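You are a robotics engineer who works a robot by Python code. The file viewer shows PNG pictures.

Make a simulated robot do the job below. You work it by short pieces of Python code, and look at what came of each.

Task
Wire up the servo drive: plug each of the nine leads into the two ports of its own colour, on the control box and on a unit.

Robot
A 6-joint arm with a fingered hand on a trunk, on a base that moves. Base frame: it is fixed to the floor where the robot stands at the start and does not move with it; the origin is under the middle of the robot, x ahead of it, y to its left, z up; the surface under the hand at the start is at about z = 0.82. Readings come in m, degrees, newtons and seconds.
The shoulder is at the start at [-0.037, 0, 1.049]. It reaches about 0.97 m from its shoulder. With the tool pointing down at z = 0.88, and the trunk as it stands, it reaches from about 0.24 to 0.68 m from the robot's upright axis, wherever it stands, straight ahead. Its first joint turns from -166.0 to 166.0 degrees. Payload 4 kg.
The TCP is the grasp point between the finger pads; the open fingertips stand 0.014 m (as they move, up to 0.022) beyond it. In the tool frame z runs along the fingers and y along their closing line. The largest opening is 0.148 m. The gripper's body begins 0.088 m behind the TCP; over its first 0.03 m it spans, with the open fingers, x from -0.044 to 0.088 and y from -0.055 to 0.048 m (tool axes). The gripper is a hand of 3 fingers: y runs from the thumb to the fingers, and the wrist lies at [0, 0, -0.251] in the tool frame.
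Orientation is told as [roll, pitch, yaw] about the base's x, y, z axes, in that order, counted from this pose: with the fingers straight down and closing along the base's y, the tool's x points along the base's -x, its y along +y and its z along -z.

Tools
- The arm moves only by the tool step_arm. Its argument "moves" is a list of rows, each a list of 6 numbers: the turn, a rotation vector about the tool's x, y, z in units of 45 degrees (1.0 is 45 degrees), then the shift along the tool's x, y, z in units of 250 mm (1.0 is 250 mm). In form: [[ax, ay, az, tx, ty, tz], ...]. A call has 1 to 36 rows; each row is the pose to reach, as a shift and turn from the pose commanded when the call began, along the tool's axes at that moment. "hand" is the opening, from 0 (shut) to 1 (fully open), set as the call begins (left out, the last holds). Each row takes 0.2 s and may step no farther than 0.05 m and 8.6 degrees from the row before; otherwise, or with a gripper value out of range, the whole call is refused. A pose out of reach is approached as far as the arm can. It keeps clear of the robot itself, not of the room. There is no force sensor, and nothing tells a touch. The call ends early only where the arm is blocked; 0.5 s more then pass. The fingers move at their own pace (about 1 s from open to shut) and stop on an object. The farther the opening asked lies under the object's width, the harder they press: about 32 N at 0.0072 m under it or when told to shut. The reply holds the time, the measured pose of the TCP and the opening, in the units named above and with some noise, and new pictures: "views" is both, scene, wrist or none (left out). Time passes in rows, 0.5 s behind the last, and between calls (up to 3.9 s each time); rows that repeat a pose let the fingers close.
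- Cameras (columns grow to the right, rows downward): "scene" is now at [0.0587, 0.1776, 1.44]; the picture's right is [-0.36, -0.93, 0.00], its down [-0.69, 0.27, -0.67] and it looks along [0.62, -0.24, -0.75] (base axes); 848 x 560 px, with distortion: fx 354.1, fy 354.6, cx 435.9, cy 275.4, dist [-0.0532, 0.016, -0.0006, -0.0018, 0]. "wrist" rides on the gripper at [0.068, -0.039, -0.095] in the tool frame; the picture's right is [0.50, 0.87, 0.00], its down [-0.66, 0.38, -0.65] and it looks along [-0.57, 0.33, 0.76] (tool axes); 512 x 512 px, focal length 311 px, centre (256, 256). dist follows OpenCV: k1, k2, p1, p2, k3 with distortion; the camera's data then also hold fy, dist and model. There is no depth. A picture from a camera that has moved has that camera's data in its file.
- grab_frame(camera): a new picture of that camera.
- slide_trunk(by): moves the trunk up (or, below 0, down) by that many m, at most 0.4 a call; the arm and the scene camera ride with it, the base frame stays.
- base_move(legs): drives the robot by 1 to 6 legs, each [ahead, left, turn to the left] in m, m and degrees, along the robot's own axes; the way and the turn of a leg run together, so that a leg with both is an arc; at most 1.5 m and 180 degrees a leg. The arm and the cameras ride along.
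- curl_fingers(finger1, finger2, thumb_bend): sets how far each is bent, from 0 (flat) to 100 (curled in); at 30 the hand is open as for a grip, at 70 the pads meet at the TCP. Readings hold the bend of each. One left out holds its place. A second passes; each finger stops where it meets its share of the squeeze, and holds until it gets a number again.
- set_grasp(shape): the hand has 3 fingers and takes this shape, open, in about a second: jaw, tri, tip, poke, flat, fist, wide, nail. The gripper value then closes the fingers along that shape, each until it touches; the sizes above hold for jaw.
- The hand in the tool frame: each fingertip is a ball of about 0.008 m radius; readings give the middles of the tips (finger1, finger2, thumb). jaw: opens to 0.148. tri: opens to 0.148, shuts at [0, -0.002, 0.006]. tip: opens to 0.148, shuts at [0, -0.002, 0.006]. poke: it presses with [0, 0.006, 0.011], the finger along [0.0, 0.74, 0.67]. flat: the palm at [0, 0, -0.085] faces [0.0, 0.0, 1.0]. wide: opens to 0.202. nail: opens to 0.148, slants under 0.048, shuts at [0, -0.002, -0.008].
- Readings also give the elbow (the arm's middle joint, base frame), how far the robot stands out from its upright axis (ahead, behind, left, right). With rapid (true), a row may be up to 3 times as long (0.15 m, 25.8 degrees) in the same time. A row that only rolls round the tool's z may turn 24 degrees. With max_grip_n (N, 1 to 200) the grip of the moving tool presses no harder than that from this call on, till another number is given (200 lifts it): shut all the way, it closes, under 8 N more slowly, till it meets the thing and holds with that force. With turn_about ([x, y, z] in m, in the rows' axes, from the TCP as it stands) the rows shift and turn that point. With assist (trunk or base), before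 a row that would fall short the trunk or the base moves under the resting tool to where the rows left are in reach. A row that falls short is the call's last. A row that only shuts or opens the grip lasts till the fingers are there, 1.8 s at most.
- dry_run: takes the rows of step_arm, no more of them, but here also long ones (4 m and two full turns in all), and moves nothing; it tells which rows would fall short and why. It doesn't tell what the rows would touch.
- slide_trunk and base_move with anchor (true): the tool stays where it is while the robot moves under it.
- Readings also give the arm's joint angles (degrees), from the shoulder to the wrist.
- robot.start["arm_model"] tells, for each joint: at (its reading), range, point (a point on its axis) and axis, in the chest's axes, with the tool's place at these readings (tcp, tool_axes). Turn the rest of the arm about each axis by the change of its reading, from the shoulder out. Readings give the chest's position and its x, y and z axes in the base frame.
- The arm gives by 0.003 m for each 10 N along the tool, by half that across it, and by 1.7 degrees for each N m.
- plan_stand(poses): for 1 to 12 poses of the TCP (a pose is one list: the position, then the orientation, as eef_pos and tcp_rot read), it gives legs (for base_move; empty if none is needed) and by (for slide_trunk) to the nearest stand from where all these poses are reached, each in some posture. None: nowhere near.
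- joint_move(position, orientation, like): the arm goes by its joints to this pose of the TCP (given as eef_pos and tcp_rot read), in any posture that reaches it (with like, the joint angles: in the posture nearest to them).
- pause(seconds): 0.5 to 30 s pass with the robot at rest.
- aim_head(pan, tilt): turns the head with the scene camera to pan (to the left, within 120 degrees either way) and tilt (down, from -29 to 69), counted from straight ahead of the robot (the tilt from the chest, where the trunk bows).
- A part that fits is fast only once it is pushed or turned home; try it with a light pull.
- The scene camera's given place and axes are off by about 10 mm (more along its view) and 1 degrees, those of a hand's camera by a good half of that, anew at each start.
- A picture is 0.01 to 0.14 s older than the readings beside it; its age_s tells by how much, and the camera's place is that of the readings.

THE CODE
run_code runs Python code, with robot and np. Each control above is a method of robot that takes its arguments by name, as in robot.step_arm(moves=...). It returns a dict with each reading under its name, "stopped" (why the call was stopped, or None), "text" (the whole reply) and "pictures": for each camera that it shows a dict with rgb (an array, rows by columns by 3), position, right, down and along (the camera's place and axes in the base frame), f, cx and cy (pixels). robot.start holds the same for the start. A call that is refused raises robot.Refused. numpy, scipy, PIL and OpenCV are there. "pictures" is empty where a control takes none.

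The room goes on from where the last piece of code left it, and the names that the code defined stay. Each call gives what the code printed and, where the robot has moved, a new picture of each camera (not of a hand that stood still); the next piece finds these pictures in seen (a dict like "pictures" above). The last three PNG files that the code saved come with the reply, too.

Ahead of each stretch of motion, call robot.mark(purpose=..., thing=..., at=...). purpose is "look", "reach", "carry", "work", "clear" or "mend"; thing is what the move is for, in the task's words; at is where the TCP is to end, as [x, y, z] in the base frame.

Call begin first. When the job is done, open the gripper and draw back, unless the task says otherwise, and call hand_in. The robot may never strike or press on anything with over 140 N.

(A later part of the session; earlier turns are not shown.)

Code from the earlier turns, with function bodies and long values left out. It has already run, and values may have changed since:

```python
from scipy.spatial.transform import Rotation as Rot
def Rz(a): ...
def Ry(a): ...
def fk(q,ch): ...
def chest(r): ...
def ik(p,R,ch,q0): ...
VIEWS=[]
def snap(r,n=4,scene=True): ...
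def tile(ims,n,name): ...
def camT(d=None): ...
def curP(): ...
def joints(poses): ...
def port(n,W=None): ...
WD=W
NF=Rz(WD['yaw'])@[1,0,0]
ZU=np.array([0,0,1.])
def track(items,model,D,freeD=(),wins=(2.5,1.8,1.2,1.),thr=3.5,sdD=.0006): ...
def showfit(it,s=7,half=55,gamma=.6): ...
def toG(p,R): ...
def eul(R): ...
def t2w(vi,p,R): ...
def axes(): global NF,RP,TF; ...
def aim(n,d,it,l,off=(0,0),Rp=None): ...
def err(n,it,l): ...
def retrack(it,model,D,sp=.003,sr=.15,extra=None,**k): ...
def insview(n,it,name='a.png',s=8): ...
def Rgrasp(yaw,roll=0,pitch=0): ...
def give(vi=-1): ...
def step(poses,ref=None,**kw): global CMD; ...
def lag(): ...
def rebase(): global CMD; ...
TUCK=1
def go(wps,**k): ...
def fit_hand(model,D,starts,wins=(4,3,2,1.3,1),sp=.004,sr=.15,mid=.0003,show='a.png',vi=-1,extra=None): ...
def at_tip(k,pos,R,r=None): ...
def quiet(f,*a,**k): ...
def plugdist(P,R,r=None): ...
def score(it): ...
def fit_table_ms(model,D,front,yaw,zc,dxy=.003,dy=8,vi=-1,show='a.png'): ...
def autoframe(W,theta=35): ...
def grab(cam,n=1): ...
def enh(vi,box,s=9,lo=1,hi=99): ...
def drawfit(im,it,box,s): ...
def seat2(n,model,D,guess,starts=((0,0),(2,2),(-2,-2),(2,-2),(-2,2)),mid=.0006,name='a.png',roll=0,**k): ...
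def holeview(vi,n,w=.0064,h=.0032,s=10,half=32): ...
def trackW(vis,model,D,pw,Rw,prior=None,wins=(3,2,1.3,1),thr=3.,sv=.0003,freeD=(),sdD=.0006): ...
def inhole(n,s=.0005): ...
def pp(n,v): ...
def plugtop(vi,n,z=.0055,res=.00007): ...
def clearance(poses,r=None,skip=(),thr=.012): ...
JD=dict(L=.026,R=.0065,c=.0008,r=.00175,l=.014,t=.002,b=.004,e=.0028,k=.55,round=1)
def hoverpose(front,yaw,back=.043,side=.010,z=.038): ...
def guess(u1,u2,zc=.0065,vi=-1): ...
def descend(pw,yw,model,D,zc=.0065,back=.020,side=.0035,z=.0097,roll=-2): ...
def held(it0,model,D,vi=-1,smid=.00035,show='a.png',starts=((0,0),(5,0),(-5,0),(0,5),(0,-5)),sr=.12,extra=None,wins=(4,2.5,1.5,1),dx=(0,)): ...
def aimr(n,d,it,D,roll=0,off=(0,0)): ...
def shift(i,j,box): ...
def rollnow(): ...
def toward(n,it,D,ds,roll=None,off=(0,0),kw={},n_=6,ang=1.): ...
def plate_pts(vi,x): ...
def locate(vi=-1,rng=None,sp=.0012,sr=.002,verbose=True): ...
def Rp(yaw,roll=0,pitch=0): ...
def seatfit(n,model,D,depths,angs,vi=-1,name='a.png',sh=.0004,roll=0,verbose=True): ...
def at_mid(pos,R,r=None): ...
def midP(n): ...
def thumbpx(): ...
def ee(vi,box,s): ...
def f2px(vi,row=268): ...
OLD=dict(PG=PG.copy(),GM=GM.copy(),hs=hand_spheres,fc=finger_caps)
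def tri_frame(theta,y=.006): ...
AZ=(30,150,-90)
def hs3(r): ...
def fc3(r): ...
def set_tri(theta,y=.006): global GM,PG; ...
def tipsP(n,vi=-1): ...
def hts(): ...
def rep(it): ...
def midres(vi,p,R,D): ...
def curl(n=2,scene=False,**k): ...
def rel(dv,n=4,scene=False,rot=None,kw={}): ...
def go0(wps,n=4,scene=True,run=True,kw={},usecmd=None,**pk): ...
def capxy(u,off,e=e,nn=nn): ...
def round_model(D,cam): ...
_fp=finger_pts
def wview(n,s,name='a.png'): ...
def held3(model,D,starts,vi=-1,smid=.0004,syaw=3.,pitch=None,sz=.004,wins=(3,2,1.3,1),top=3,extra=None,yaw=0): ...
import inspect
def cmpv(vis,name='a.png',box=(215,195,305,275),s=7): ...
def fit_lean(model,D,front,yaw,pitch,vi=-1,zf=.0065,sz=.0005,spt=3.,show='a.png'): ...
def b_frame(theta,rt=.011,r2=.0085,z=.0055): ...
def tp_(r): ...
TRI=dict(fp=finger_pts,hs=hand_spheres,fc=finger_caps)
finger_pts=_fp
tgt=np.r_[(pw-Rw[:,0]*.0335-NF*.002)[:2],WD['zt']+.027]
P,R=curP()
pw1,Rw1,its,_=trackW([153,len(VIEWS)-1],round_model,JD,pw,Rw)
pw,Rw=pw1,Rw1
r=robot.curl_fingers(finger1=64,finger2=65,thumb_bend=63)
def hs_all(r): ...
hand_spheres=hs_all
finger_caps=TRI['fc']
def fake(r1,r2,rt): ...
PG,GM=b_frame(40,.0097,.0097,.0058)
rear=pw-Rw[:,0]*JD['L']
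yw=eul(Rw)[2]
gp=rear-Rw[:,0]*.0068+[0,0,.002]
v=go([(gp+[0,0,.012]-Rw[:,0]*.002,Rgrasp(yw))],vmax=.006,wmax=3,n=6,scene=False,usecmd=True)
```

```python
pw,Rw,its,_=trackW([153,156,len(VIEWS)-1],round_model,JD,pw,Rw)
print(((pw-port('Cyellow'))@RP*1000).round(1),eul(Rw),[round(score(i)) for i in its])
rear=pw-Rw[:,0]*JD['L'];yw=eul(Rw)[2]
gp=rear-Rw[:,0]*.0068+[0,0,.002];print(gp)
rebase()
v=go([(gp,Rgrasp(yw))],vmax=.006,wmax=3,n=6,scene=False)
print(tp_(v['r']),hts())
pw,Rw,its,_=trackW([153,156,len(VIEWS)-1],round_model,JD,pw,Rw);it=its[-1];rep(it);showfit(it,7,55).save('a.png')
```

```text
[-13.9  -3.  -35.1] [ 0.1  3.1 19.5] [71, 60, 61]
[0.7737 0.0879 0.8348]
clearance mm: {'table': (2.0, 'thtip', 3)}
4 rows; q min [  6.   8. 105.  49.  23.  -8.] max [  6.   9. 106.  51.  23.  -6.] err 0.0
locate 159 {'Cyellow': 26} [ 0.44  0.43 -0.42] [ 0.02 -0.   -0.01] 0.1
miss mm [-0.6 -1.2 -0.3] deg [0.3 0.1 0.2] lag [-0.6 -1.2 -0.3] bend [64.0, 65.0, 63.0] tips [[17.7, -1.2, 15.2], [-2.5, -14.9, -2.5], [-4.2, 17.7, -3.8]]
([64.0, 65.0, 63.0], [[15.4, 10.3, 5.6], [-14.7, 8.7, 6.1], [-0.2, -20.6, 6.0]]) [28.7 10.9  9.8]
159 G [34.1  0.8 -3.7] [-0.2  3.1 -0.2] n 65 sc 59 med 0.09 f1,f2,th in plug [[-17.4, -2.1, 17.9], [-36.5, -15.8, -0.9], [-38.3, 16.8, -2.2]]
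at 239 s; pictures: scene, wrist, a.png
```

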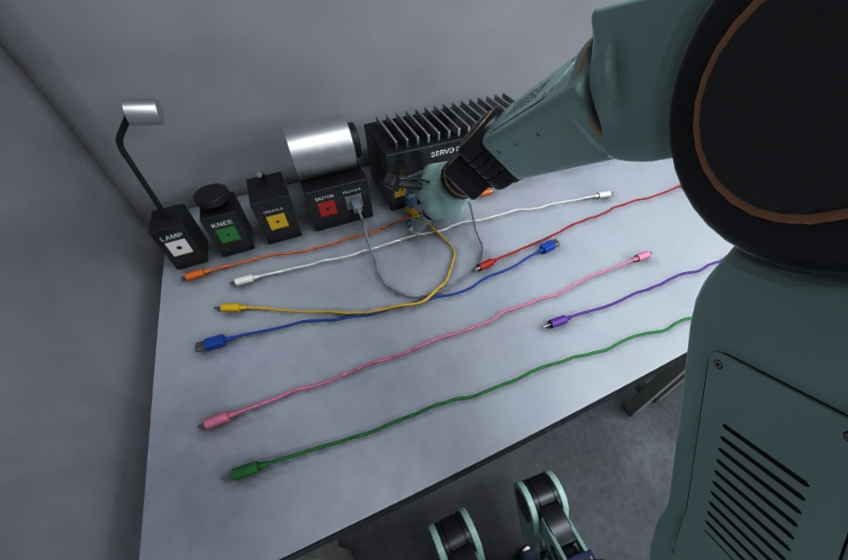

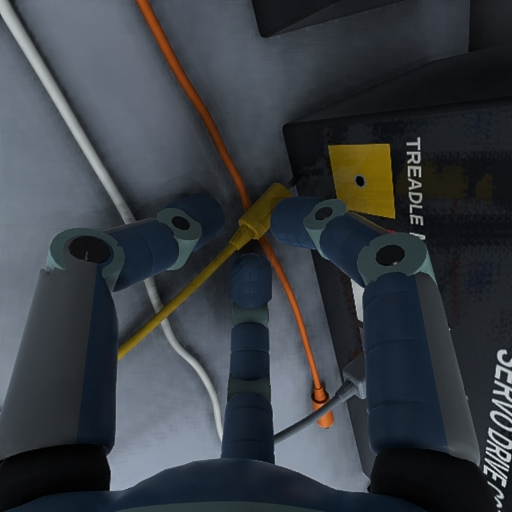

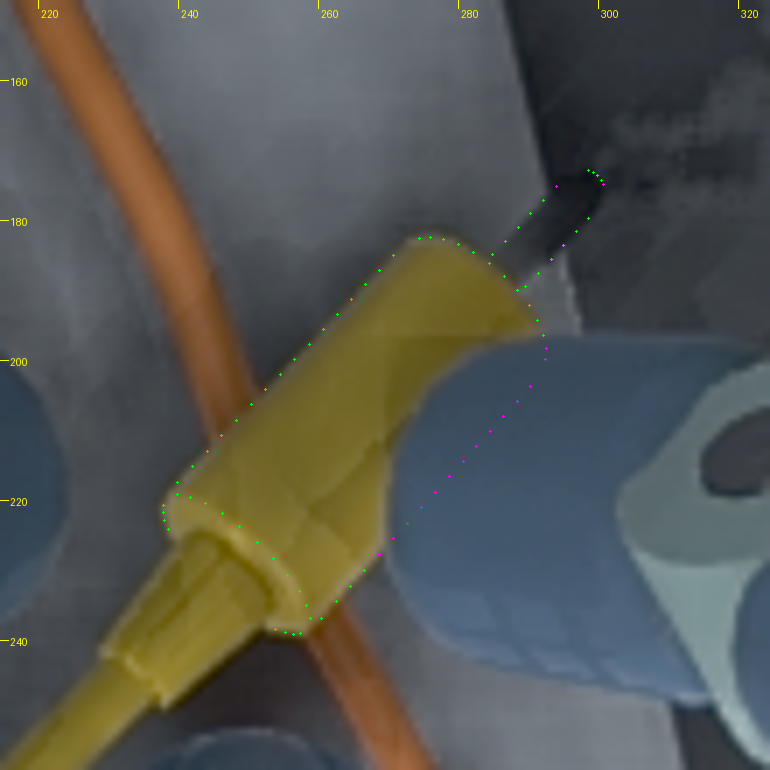

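```python
v=rel([(.9,.8,0)],n=2)
v=curl(finger2=68,thumb_bend=68,n=6)
it=retrack(dict(it),round_model,JD);print(eul(t2w(it['vi'],it['p'],it['R'])[1]));showfit(it,7,55).save('a.png')
```

```text
locate 160 {'Cyellow': 26} [ 0.34  0.77 -0.36] [ 0.02 -0.   -0.01] 0.07
moved [ 0.89 -0.42 -0.13] asked [0.9 0.8 0. ] lag [-0.6 -2.4 -0.4] tips [[17.7, -1.2, 15.2], [-2.5, -14.9, -2.5], [-4.2, 17.7, -3.8]]
locate 161 {'Cyellow': 27} [ 0.37  0.78 -0.43] [ 0.02 -0.   -0.01] 0.07
bend [64.0, 68.0, 68.0] tips [[17.7, -1.2, 15.2], [0.0, -10.1, -0.8], [-0.8, 9.7, -0.9]] lag [-0.7 -2.4 -0.2]
161 G [34.1  1.7 -4. ] [-0.1  2.5  3.1] n 53 sc 47 med 0.14 f1,f2,th in plug [[-17.3, -2.0, 18.5], [-34.7, -10.0, 1.7], [-34.5, 9.8, 1.6]]
[ 0.3  2.5 22.8]
at 240 s; pictures: scene, wrist, a.png
```

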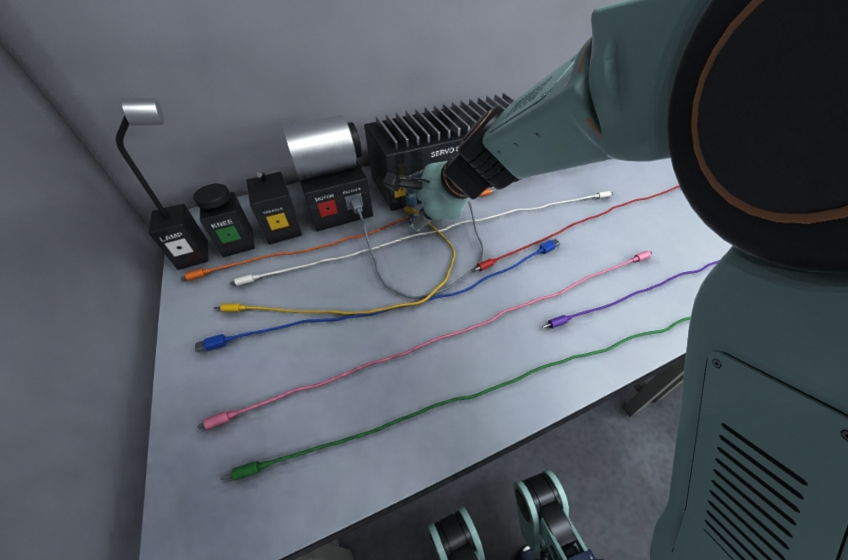

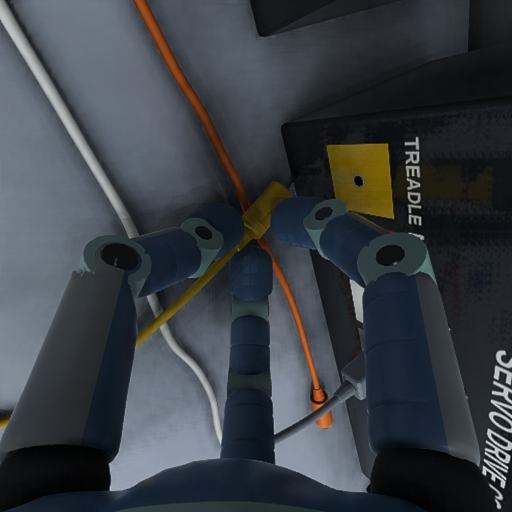

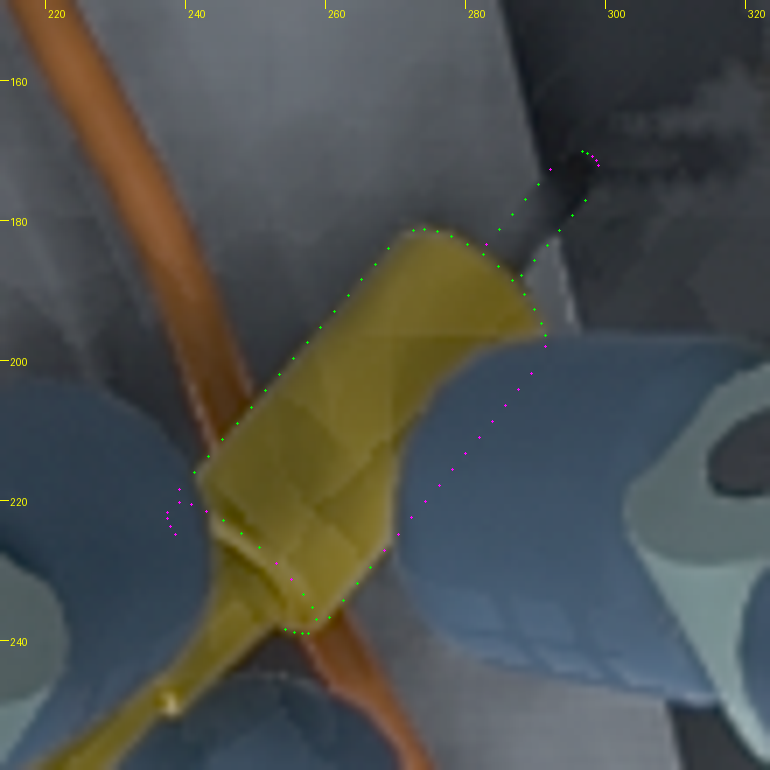

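```python
v=curl(finger1=66,finger2=69.5,thumb_bend=69.5,n=6)
it=retrack(dict(it),round_model,JD);print(eul(t2w(it['vi'],it['p'],it['R'])[1]),err('Cyellow',it,JD['l']));showfit(it,7,55).save('a.png')
```

```text
locate 162 {'Cyellow': 31} [ 0.34  0.76 -0.36] [ 0.02 -0.   -0.01] 0.11
bend [66.0, 69.0, 69.0] tips [[15.1, -0.5, 12.4], [-0.8, -8.8, -0.5], [-0.6, 8.4, -0.5]] lag [-0.8 -2.4 -0.2]
162 G [34.8  2.5 -4.3] [0.1 2.1 6. ] n 49 sc 43 med 0.1 f1,f2,th in plug [[-20.5, -0.9, 16.0], [-36.7, -7.5, 2.5], [-34.7, 9.6, 2.5]]
tip vs Cyellow (in, left, up) mm [ -0.49   3.66 -36.33] angles [ 0.4  2.1 23.1]
[ 0.4  2.1 25.8] [ -0.4921   3.6563 -36.3265]
at 241 s; pictures: scene, wrist, a.png
```

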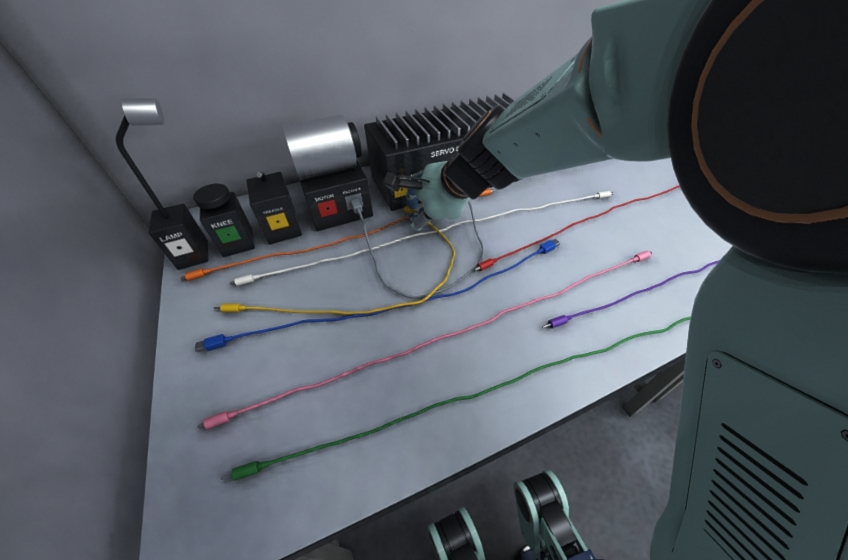

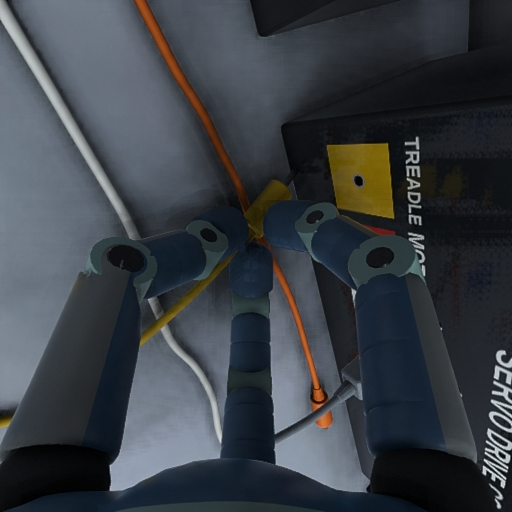

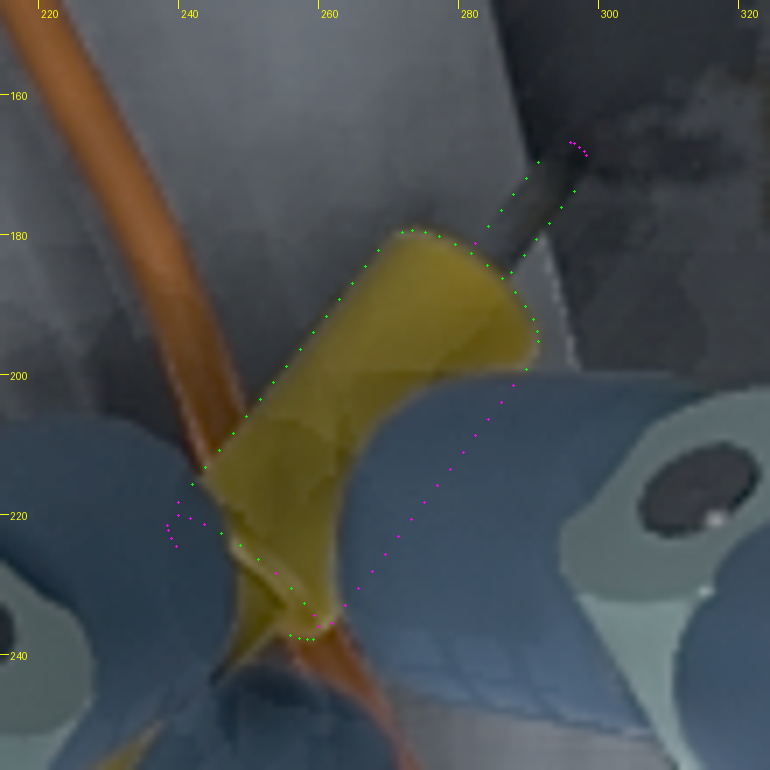

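```python
itT=it;rebase()
tgt=aimr('Cyellow',.007,it,JD,roll=0)
robot.mark(purpose='carry',thing='yellow lead plug',at=[float(x) for x in tgt[0]])
P,R=curP()
v=go([(P+[0,0,.008]-NF*.006,R),(tgt[0]-NF*.003-ZU*.008,tgt[1]),tgt],vmax=.012,n=8,scene=False)
it=retrack(dict(it),round_model,JD,wins=(5,3,2,1.3,1));err('Cyellow',it,JD['l']);tile([showfit(itT,6,50),insview('Cyellow',it,None,s=6)],2,'a.png')
```

```text
clearance mm: {'table': (6.9, 'f2tip', 0)}
8 rows; q min [ -5.   3. 105. -27.  11.  -8.] max [  7.   8. 110.  51.  24.  92.] err 0.0
locate 163 {'Cyellow': 32, 'Cred': 22, 'Ugrey': 2} [0.58 1.14 1.02] [0.04 0.02 0.  ] 0.05
miss mm [0.7 1.3 0.1] deg [-0.1 -0.1 -0.1] lag [0.7 1.3 0.1] bend [66.0, 69.0, 69.0] tips [[15.1, -0.5, 12.4], [1.4, -8.0, -0.0], [-0.6, 8.4, -0.5]]
163 G [34.7  1.4 -6.9] [-0.2  7.7  3.4] n 50 sc 43 med 0.23 f1,f2,th in plug [[-22.1, -0.8, 16.5], [-34.4, -7.4, 2.3], [-35.3, 9.1, 1.7]]
tip vs Cyellow (in, left, up) mm [-6.51 -0.37 -3.68] angles [-0.3  5.5 -2.6]
at 243 s; pictures: scene, wrist, a.png
```

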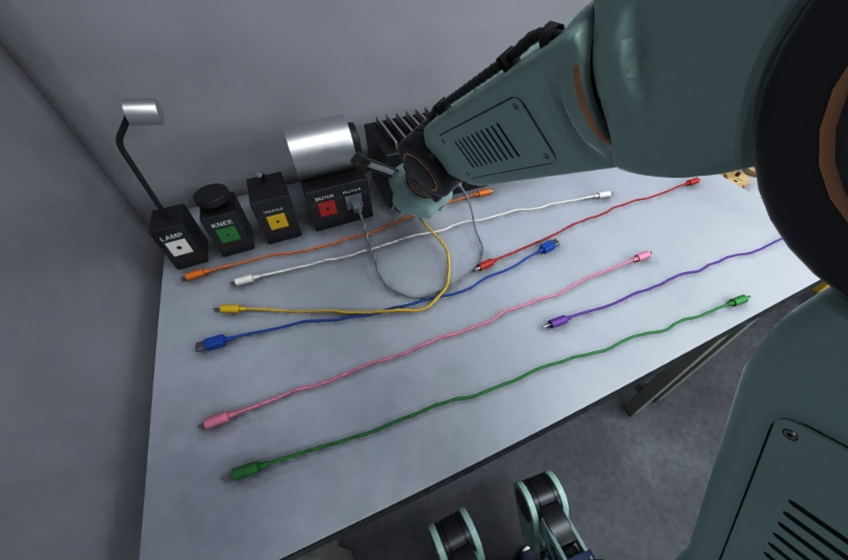

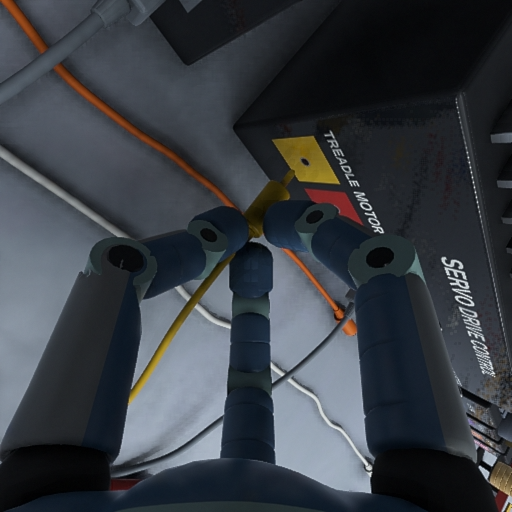

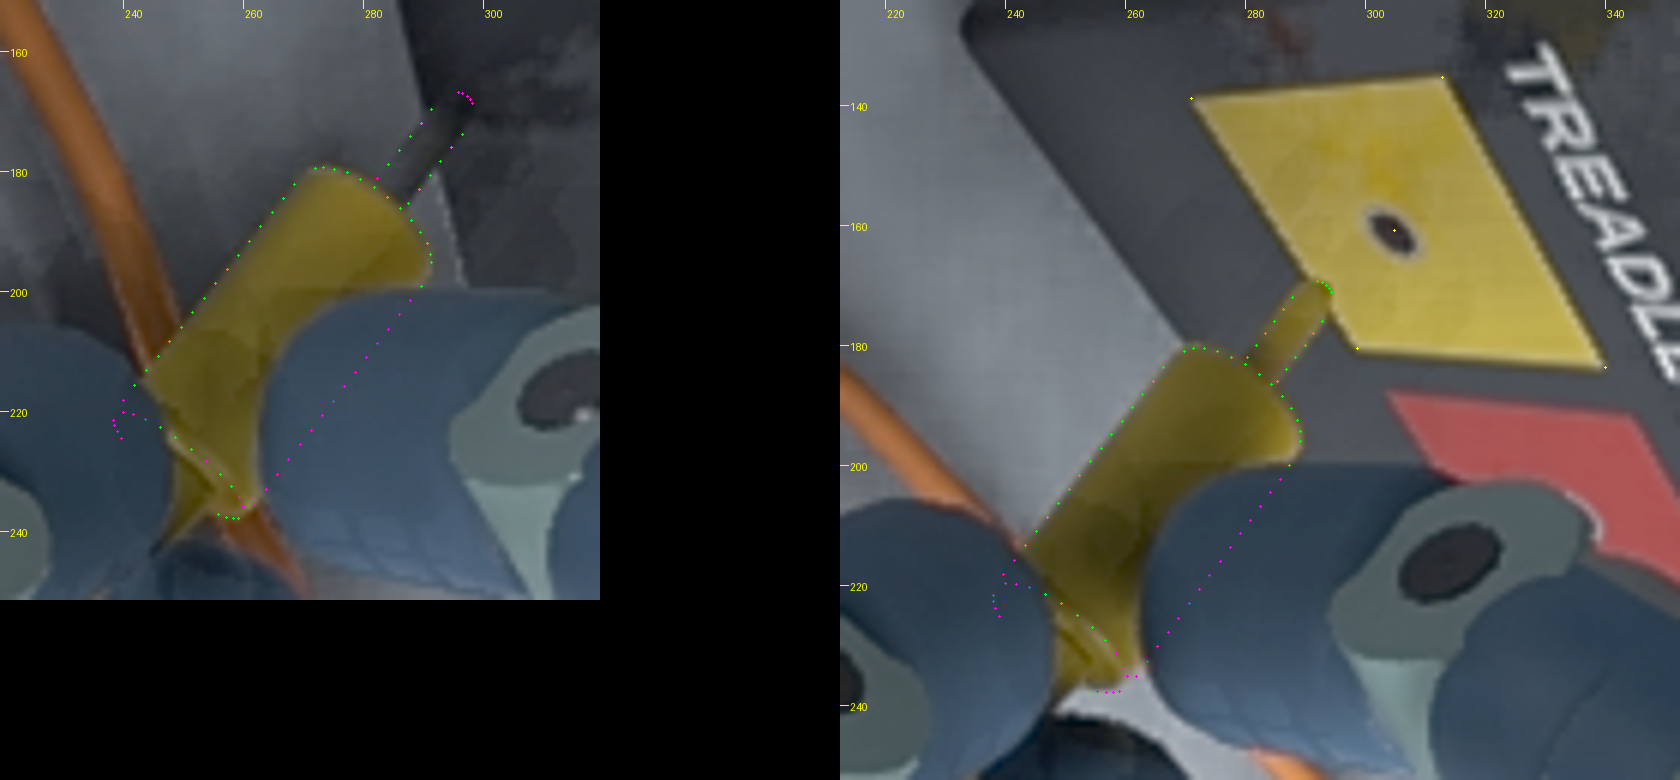

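```python
v=snap(VIEWS[-1]['r'],16,False);locate()
def scan(it,model,D,pts,n):
    p0,R0=it['p'],it['R'];vi=len(VIEWS)-1;out=[]
    piv=p0-R0[:,0]*(D['L']+.008);c=camT()['position'];d=(p0+R0[:,0]*D['l']-c);d/=np.linalg.norm(d)
    for s in pts:
        tip=p0+R0[:,0]*D['l']+d*s/1000;a=(tip-piv)/np.linalg.norm(tip-piv);ax=np.cross(R0[:,0],a);R=Rot.from_rotvec(ax).as_matrix()@R0;p=tip-a*D['l']
        def pr(q,S,R=R,tip=tip,p=p): return np.r_[((q+S[:,0]*D['l']-tip)@d)/.00005,(q-S[:,0]*(D['L']+.008)-piv)/.0015,Rot.from_matrix(R.T@S).as_rotvec()[0]/.01]
        i=dict(vi=vi,p=p,R=R,prior=pr);track([i],model,D,wins=(1.6,1.3,1));g,Q=toG(i['p'],i['R']);pw,Rw=t2w(vi,i['p'],i['R'])
        print(s,'sc %.1f rms %.3f'%(score(i),np.sqrt(np.mean(np.minimum(i['e']**2,.25)))),i['ok'].sum(),'piv',((g-Q[:,0]*(D['L']+.008))*1000).round(1),eul(Q),'tip',((pw+Rw[:,0]*D['l']-port(n))@RP*1000).round(1));out.append(i)
    return out
S=scan(it,round_model,JD,[-6,-4,-2,0,2,4],'Cyellow')
print('same scan on the table view, true tip -0.5 3.7 -36.3 or so')
```

```text
locate 164 {'Cyellow': 32, 'Cred': 22, 'Ugrey': 2} [0.58 1.14 1.02] [0.04 0.02 0.  ] 0.05
-6 sc 28.0 rms 0.267 34 piv [-2.  -1.4 -2.5] [0.2 1.9 7.4] tip [-9.2  2.5  0.8]
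-4 sc 29.5 rms 0.280 37 piv [-1.1 -1.  -2.3] [0.1 4.  5.9] tip [-8.3  1.6 -0.6]
-2 sc 42.8 rms 0.255 51 piv [-0.1 -0.3 -1.5] [-0.1  6.7  4. ] tip [-7.3  0.6 -2.1]
0 sc 42.5 rms 0.273 50 piv [ 0.9 -0.6 -2.2] [-0.2  7.8  3.4] tip [-6.5 -0.4 -3.7]
2 sc 43.8 rms 0.270 52 piv [ 1.8 -1.7 -4.4] [-0.1  7.   3.6] tip [-5.6 -1.3 -5.1]
4 sc 34.2 rms 0.293 43 piv [ 3.2 -0.4 -2.4] [-0.5 11.3  1.1] tip [-4.6 -2.2 -6.7]
same scan on the table view, true tip -0.5 3.7 -36.3 or so
at 243 s; pictures: none, as the robot has not moved
```

```python
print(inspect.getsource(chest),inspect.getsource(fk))
r0=VIEWS[0]['r'];r1=VIEWS[-1]['r']
def chest_at(h,base=None):
    b=np.array(r1['robot x, y, heading']) if base is None else np.array(base)
    u=-h/.16;off=(1-u)*(np.array(r0['chest position'])-[.0034,-.0029,0])+u*(np.array(r1['chest position'])-[.1661,.079,0]);tl=(1-u)*10.3+u*13.83
    R=Rz(b[2]);return dict(r1,**{'chest position':R@off+[b[0],b[1],0],'chest axes':(R@Ry(tl)).T})
for h in(-.16,-.08,0,.08):
    ch=chest(chest_at(h));o=[]
    for nn,pt in[('Cyellow',5),('Uwhite',5),('Corange',5)]:
        P,R=pp(nn,(-40,0,2)),Rp(0,0,pt);q,e=ik(P-R@PG,R,ch,np.array([0,10,100,0,25,58.]));o.append((q.round(0).tolist(),round(e,3)))
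    print(h,o)
```

```text
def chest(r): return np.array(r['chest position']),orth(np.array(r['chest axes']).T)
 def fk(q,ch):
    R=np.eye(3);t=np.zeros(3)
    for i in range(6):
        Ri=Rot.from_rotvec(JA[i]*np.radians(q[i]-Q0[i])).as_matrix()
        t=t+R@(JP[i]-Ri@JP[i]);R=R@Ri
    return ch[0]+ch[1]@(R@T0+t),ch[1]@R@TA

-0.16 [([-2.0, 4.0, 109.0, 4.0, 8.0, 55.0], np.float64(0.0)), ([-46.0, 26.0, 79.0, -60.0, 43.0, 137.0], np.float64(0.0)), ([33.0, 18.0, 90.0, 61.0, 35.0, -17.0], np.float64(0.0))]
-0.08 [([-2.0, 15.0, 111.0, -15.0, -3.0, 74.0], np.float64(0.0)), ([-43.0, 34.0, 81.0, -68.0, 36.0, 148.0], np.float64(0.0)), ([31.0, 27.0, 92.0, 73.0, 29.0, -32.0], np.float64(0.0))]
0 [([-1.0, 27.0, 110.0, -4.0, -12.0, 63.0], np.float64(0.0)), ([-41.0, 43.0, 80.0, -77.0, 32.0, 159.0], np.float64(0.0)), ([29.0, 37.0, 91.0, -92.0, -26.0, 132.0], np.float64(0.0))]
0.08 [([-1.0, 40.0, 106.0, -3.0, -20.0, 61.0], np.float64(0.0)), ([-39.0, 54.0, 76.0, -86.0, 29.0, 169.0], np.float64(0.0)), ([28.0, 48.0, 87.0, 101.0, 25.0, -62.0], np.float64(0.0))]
at 243 s; pictures: none, as the robot has not moved
```

```python
it=dict(S[3]);rebase()
RQ=RP@Ry(2.5)
robot.mark(purpose='work',thing='yellow lead plug',at=[float(x) for x in aim('Cyellow',-.0134,it,JD['l'])[0]])
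poses=[aim('Cyellow',.005,it,JD['l'],off=(0,-.001),Rp=RP@Rz(-1)@Ry(3.5)),aim('Cyellow',.003,it,JD['l'],Rp=RQ),aim('Cyellow',.0025,it,JD['l'],Rp=RQ)]
print(joints(poses)[0].round(0))
r=step(poses);v=snap(r,10,False);locate();print('miss',(RP.T@(curP()[0]-poses[-1][0])*1000).round(1))
def follow(it,model,D,sp=.0004,back=.008,**k):
    """new view, with the pivot in the pinch kept where it was"""
    pv=it['p']-it['R'][:,0]*(D['L']+back)
    return retrack(it,model,D,extra=lambda vi,p,R:(p-R[:,0]*(D['L']+back)-pv)/sp,**k)
it=follow(it,round_model,JD);e=err('Cyellow',it,JD['l']);insview('Cyellow',it)
```

```text
[[ -4.   2. 111. -24.  10.  87.]
 [ -3.   2. 111. -20.   8.  82.]
 [ -3.   2. 111. -20.   8.  82.]]
locate 165 {'Cyellow': 33, 'Cred': 12, 'Ugrey': 5} [-0.69  0.4   0.12] [ 0.   -0.02  0.03] 0.05
miss [-0.3 -0.6  0.4]
165 G [34.7  1.3 -7.3] [-0.2  8.6  3.2] n 51 sc 45 med 0.11 f1,f2,th in plug [[-22.3, -0.8, 16.5], [-34.4, -7.5, 2.2], [-35.4, 9.0, 1.6]]
tip vs Cyellow (in, left, up) mm [-2.79 -0.62 -0.22] angles [-0.2  3.2  0. ]
at 244 s; pictures: scene, wrist, a.png
```

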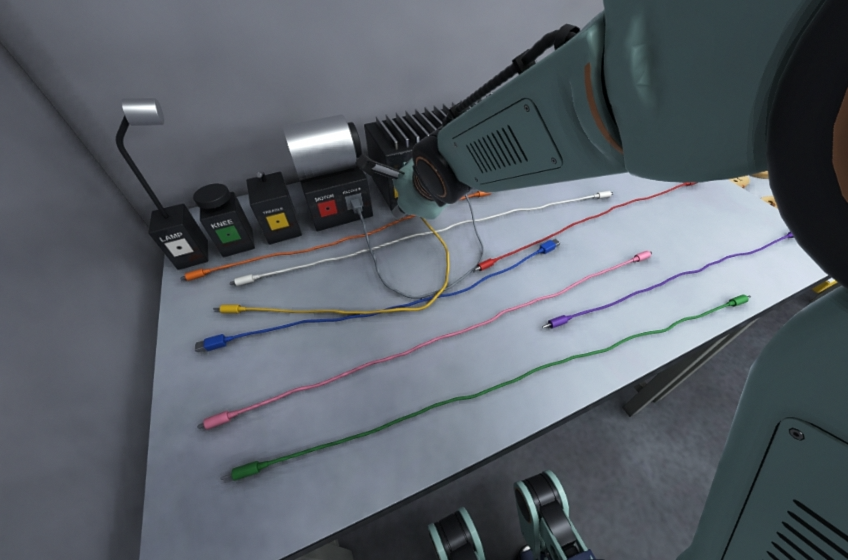

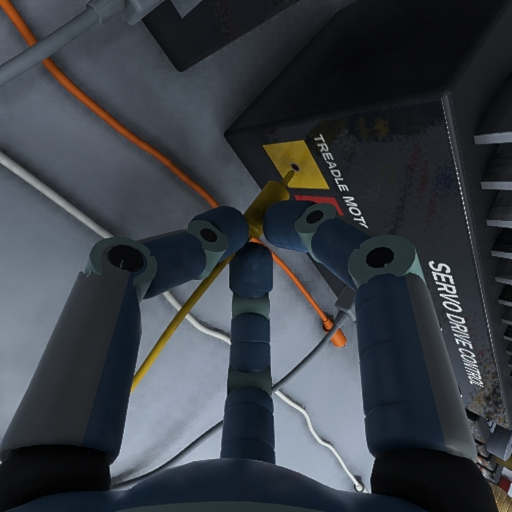

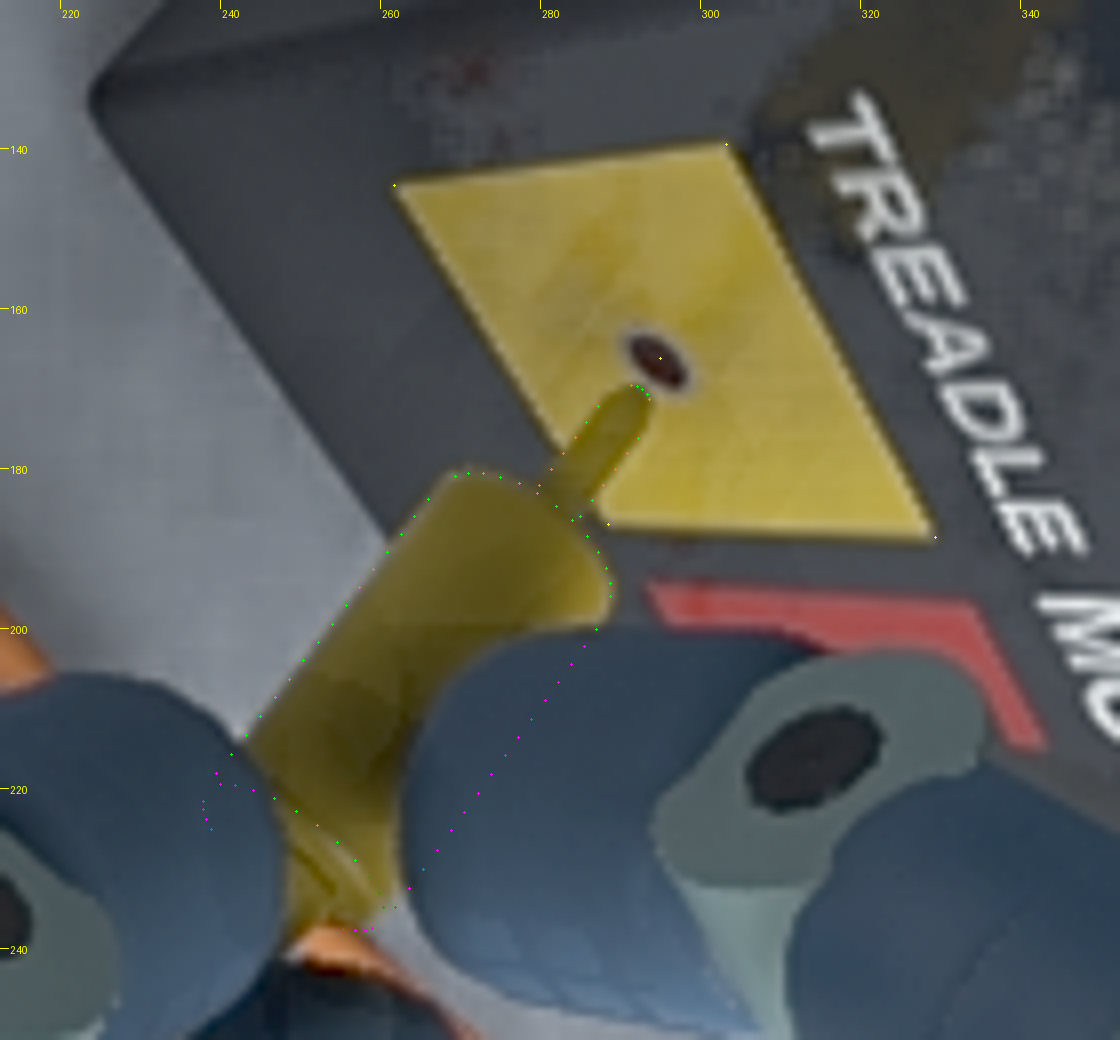

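```python
v=rel([(1.5,.7,.1),(4.8,.7,0)],n=10)
it=follow(it,round_model,JD);e=err('Cyellow',it,JD['l']);insview('Cyellow',it)
```

```text
locate 166 {'Cyellow': 28, 'Ugrey': 11} [1.14 1.46 0.09] [ 0.06  0.01 -0.02] 0.05
moved [6.13 2.53 0.06] asked [4.8 0.7 0. ] lag [1.  1.2 0.4] tips [[15.1, -0.5, 12.4], [1.4, -8.0, -0.0], [-0.6, 8.4, -0.5]]
166 G [34.3 -0.2 -7.5] [-0.6  8.8  0.6] n 42 sc 37 med 0.11 f1,f2,th in plug [[-22.1, -0.3, 16.8], [-33.8, -7.5, 2.3], [-35.5, 9.0, 1.7]]
tip vs Cyellow (in, left, up) mm [ 2.93 -0.21 -0.52] angles [-0.4  3.5 -2.5]
at 245 s; pictures: scene, wrist, a.png
```

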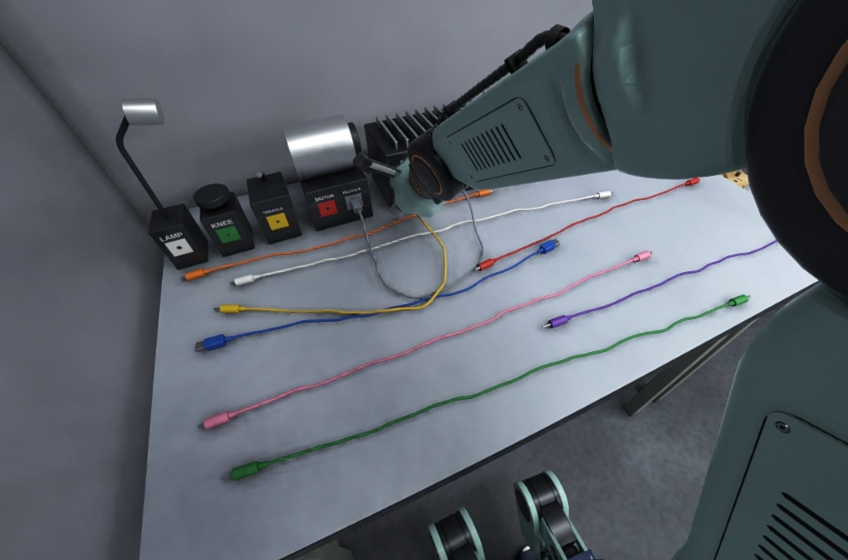

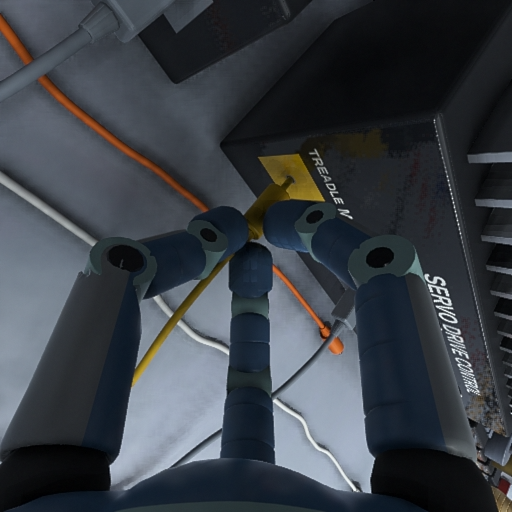

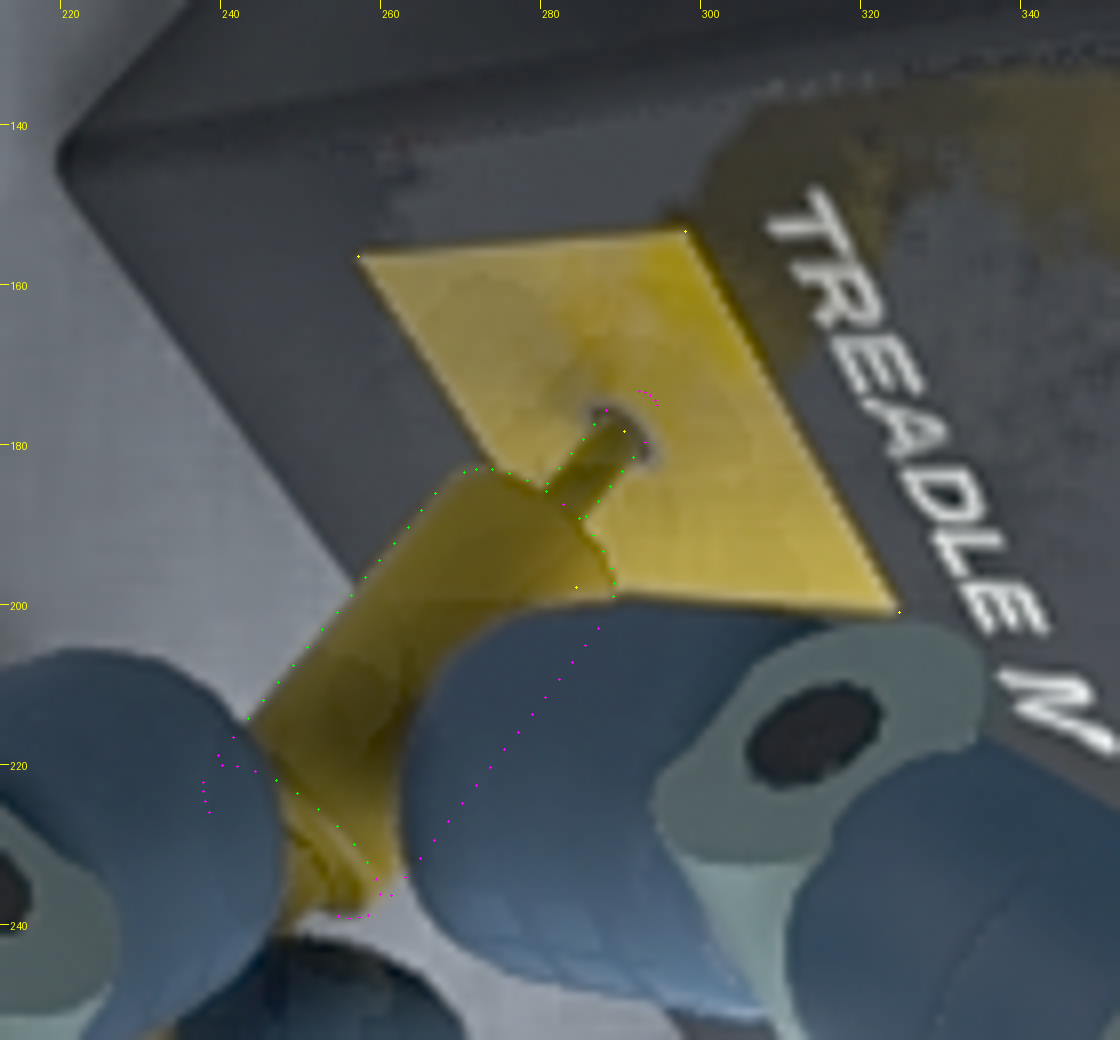

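```python
v=rel([(1,-1.3,-1.6),(2.5,-1.6,-2.0),(4.5,-1.6,-2.2)],n=8,kw=dict(max_grip_n=40))
s=seatfit('Cyellow',round_model,JD,[4.5,6],[(0,1),(-2,3)]);rep(s)
```

```text
locate 167 {'Cyellow': 26, 'Ugrey': 10} [0.56 0.23 0.18] [0.02 0.01 0.  ] 0.04
moved [ 3.63 -2.46 -2.54] asked [ 4.5 -1.6 -2.2] lag [0.2 0.3 0.1] tips [[15.1, -0.5, 12.4], [-0.4, -8.5, 0.7], [-1.1, 8.2, 0.6]]
score 26 med 0.21 depth 4.9 ang [-0.2  3.2 -4.9] rear [-34.5   3.    1.8] hole [ 0.1 -0.2]
score 25 med 0.22 depth 5.0 ang [-0.1  3.  -4.7] rear [-34.4   2.9   1.7] hole [ 0.1 -0.2]
score 25 med 0.21 depth 5.0 ang [-0.2  3.  -4.7] rear [-34.4   2.9   1.6] hole [ 0.1 -0.2]
tips [[-27.8, -1.3, 15.9], [-42.6, -8.4, 2.7], [-42.3, 8.2, 2.6]]
167 G [32.8  2.6 -4.9] [-0.5  8.6 -1.6] n 35 sc 26 med 0.21 f1,f2,th in plug [[-20.0, -3.8, 14.4], [-33.3, -12.1, 0.5], [-34.5, 4.6, 0.4]]
at 246 s; pictures: scene, wrist, a.png
```

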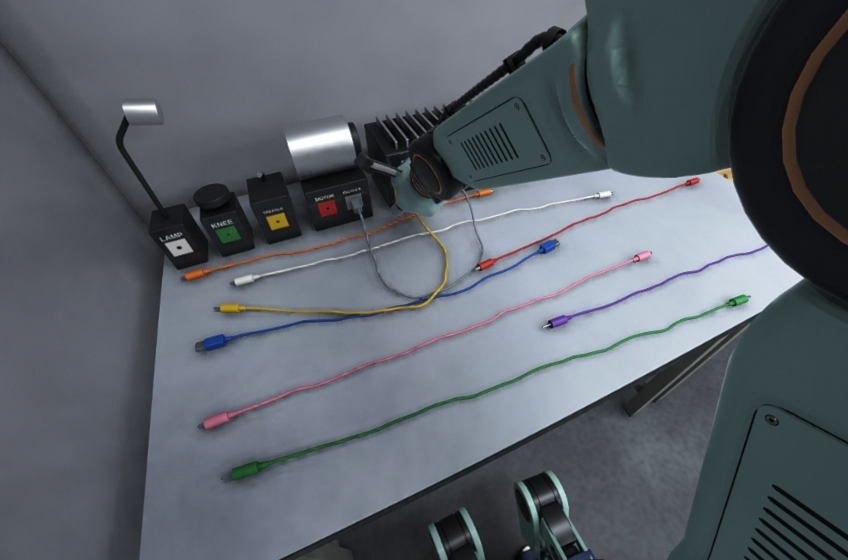

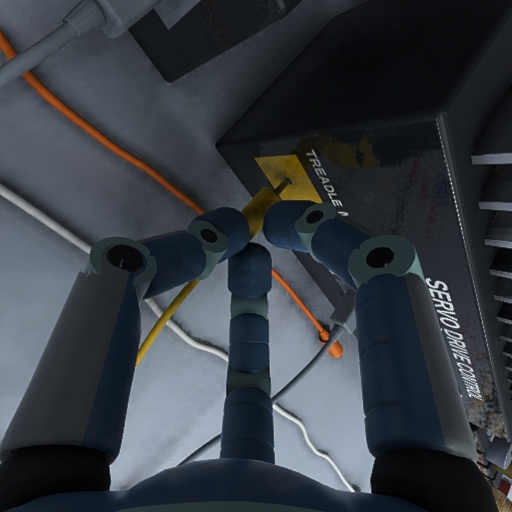

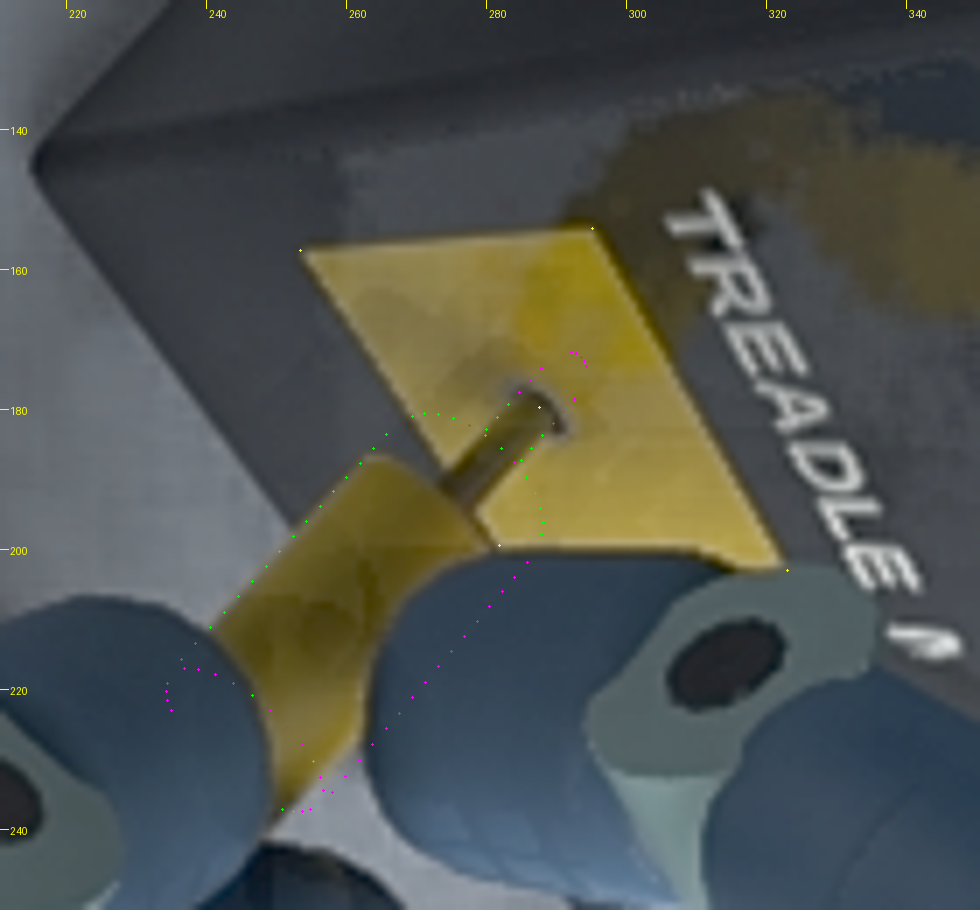

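```python
v=snap(VIEWS[-1]['r'],10,False);locate()
s=seatfit('Cyellow',round_model,JD,[1,2.5,4],[(0,-8),(-4,-4),(0,-14),(4,-10),(-6,0)],sh=.0007);rep(s)
cmpv([-3,-1],'b.png',box=(190,150,320,280),s=6)
```

```text
locate 168 {'Cyellow': 26, 'Ugrey': 10} [0.55 0.23 0.18] [0.02 0.01 0.  ] 0.04
score 29 med 0.16 depth 3.1 ang [ -0.9 -14.7   4.4] rear [-35.1  -2.7  -9.3] hole [ 0.  -0.1]
score 29 med 0.22 depth 6.3 ang [ -2.4 -19.6   8.1] rear [-30.6  -4.3 -11.1] hole [ 0.1 -0.1]
score 29 med 0.15 depth 2.9 ang [ -1.2 -13.6   3.6] rear [-35.5  -2.2  -8.7] hole [ 0.  -0.1]
tips [[-27.8, -1.3, 15.9], [-42.6, -8.4, 2.7], [-42.3, 8.2, 2.6]]
168 G [31.2  1.  -7.7] [-0.4 -9.3  7.5] n 35 sc 29 med 0.16 f1,f2,th in plug [[-12.7, 0.5, 22.5], [-30.8, -5.4, 13.6], [-29.3, 11.3, 13.3]]
at 246 s; pictures: a.png, b.png
```

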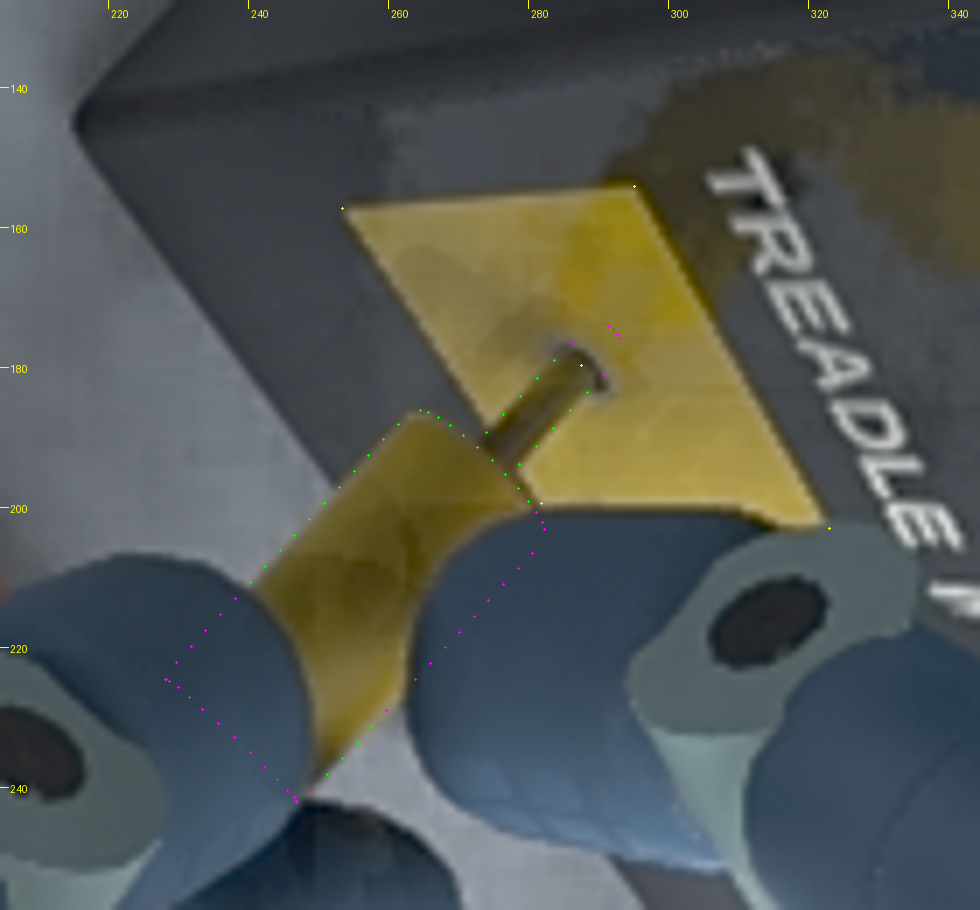

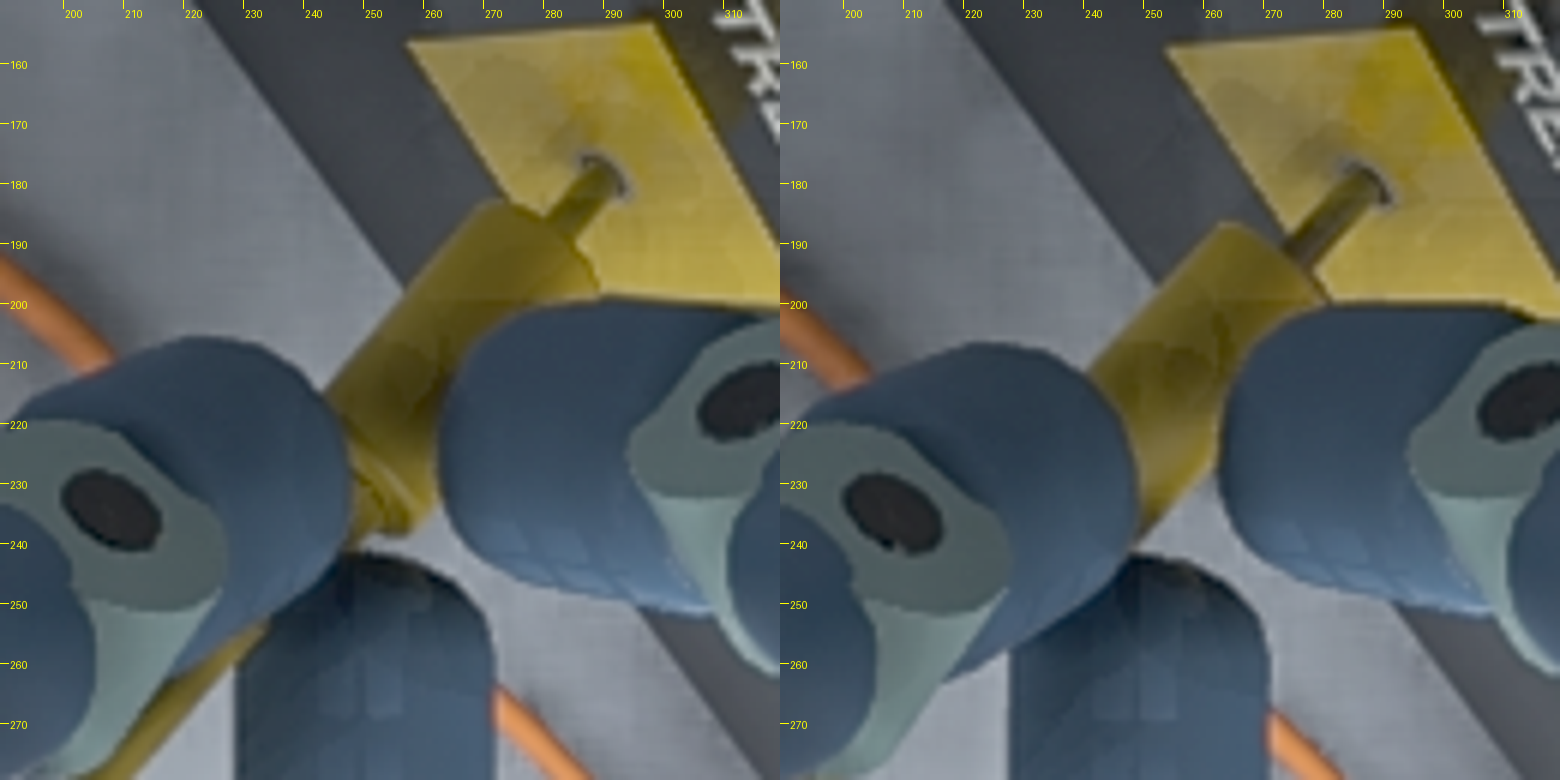

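```python
robot.mark(purpose='mend',thing='yellow lead plug',at=[float(x) for x in pp('Cyellow',(-43,-2.7,-14.5))])
v=curl(finger1=54.5,finger2=65,thumb_bend=65,n=8)
s=seatfit('Cyellow',round_model,JD,[2,3.5],[(0,-8),(4,-14)],sh=.0006);rep(s);print((curP()[0]-port('Cyellow'))@RP*1000)
```

```text
locate 169 {'Cred': 26, 'Cgrey': 22, 'Cyellow': 19, 'Ugrey': 10, 'Cwhite': 44} [0.51 0.14 0.16] [ 0.08  0.05 -0.02] 0.1
bend [54.0, 65.0, 64.0] tips [[32.2, -0.5, 26.9], [-3.7, -14.2, -3.2], [-3.0, 15.3, -2.4]] lag [0.2 0.3 0.1]
score 52 med 0.18 depth 2.8 ang [ -0.2 -14.6   4.6] rear [-35.4  -2.7  -9.1] hole [0.2 0.1]
score 52 med 0.18 depth 2.8 ang [ -0.1 -14.6   4.6] rear [-35.4  -2.7  -9.1] hole [0.2 0.2]
score 52 med 0.18 depth 2.8 ang [ -0.8 -14.1   4.2] rear [-35.6  -2.4  -8.8] hole [0.2 0.2]
tips [[-12.1, -2.3, 31.9], [-45.7, -13.9, -1.5], [-43.4, 15.5, -0.5]]
169 G [30.9  1.1 -7.5] [ 0.4 -9.2  7.7] n 62 sc 52 med 0.18 f1,f2,th in plug [[6.6, -1.5, 33.8], [-35.2, -10.4, 10.2], [-30.4, 18.7, 10.0]]
[-41.5708   0.0083   2.0882]
at 247 s; pictures: scene, wrist, a.png
```

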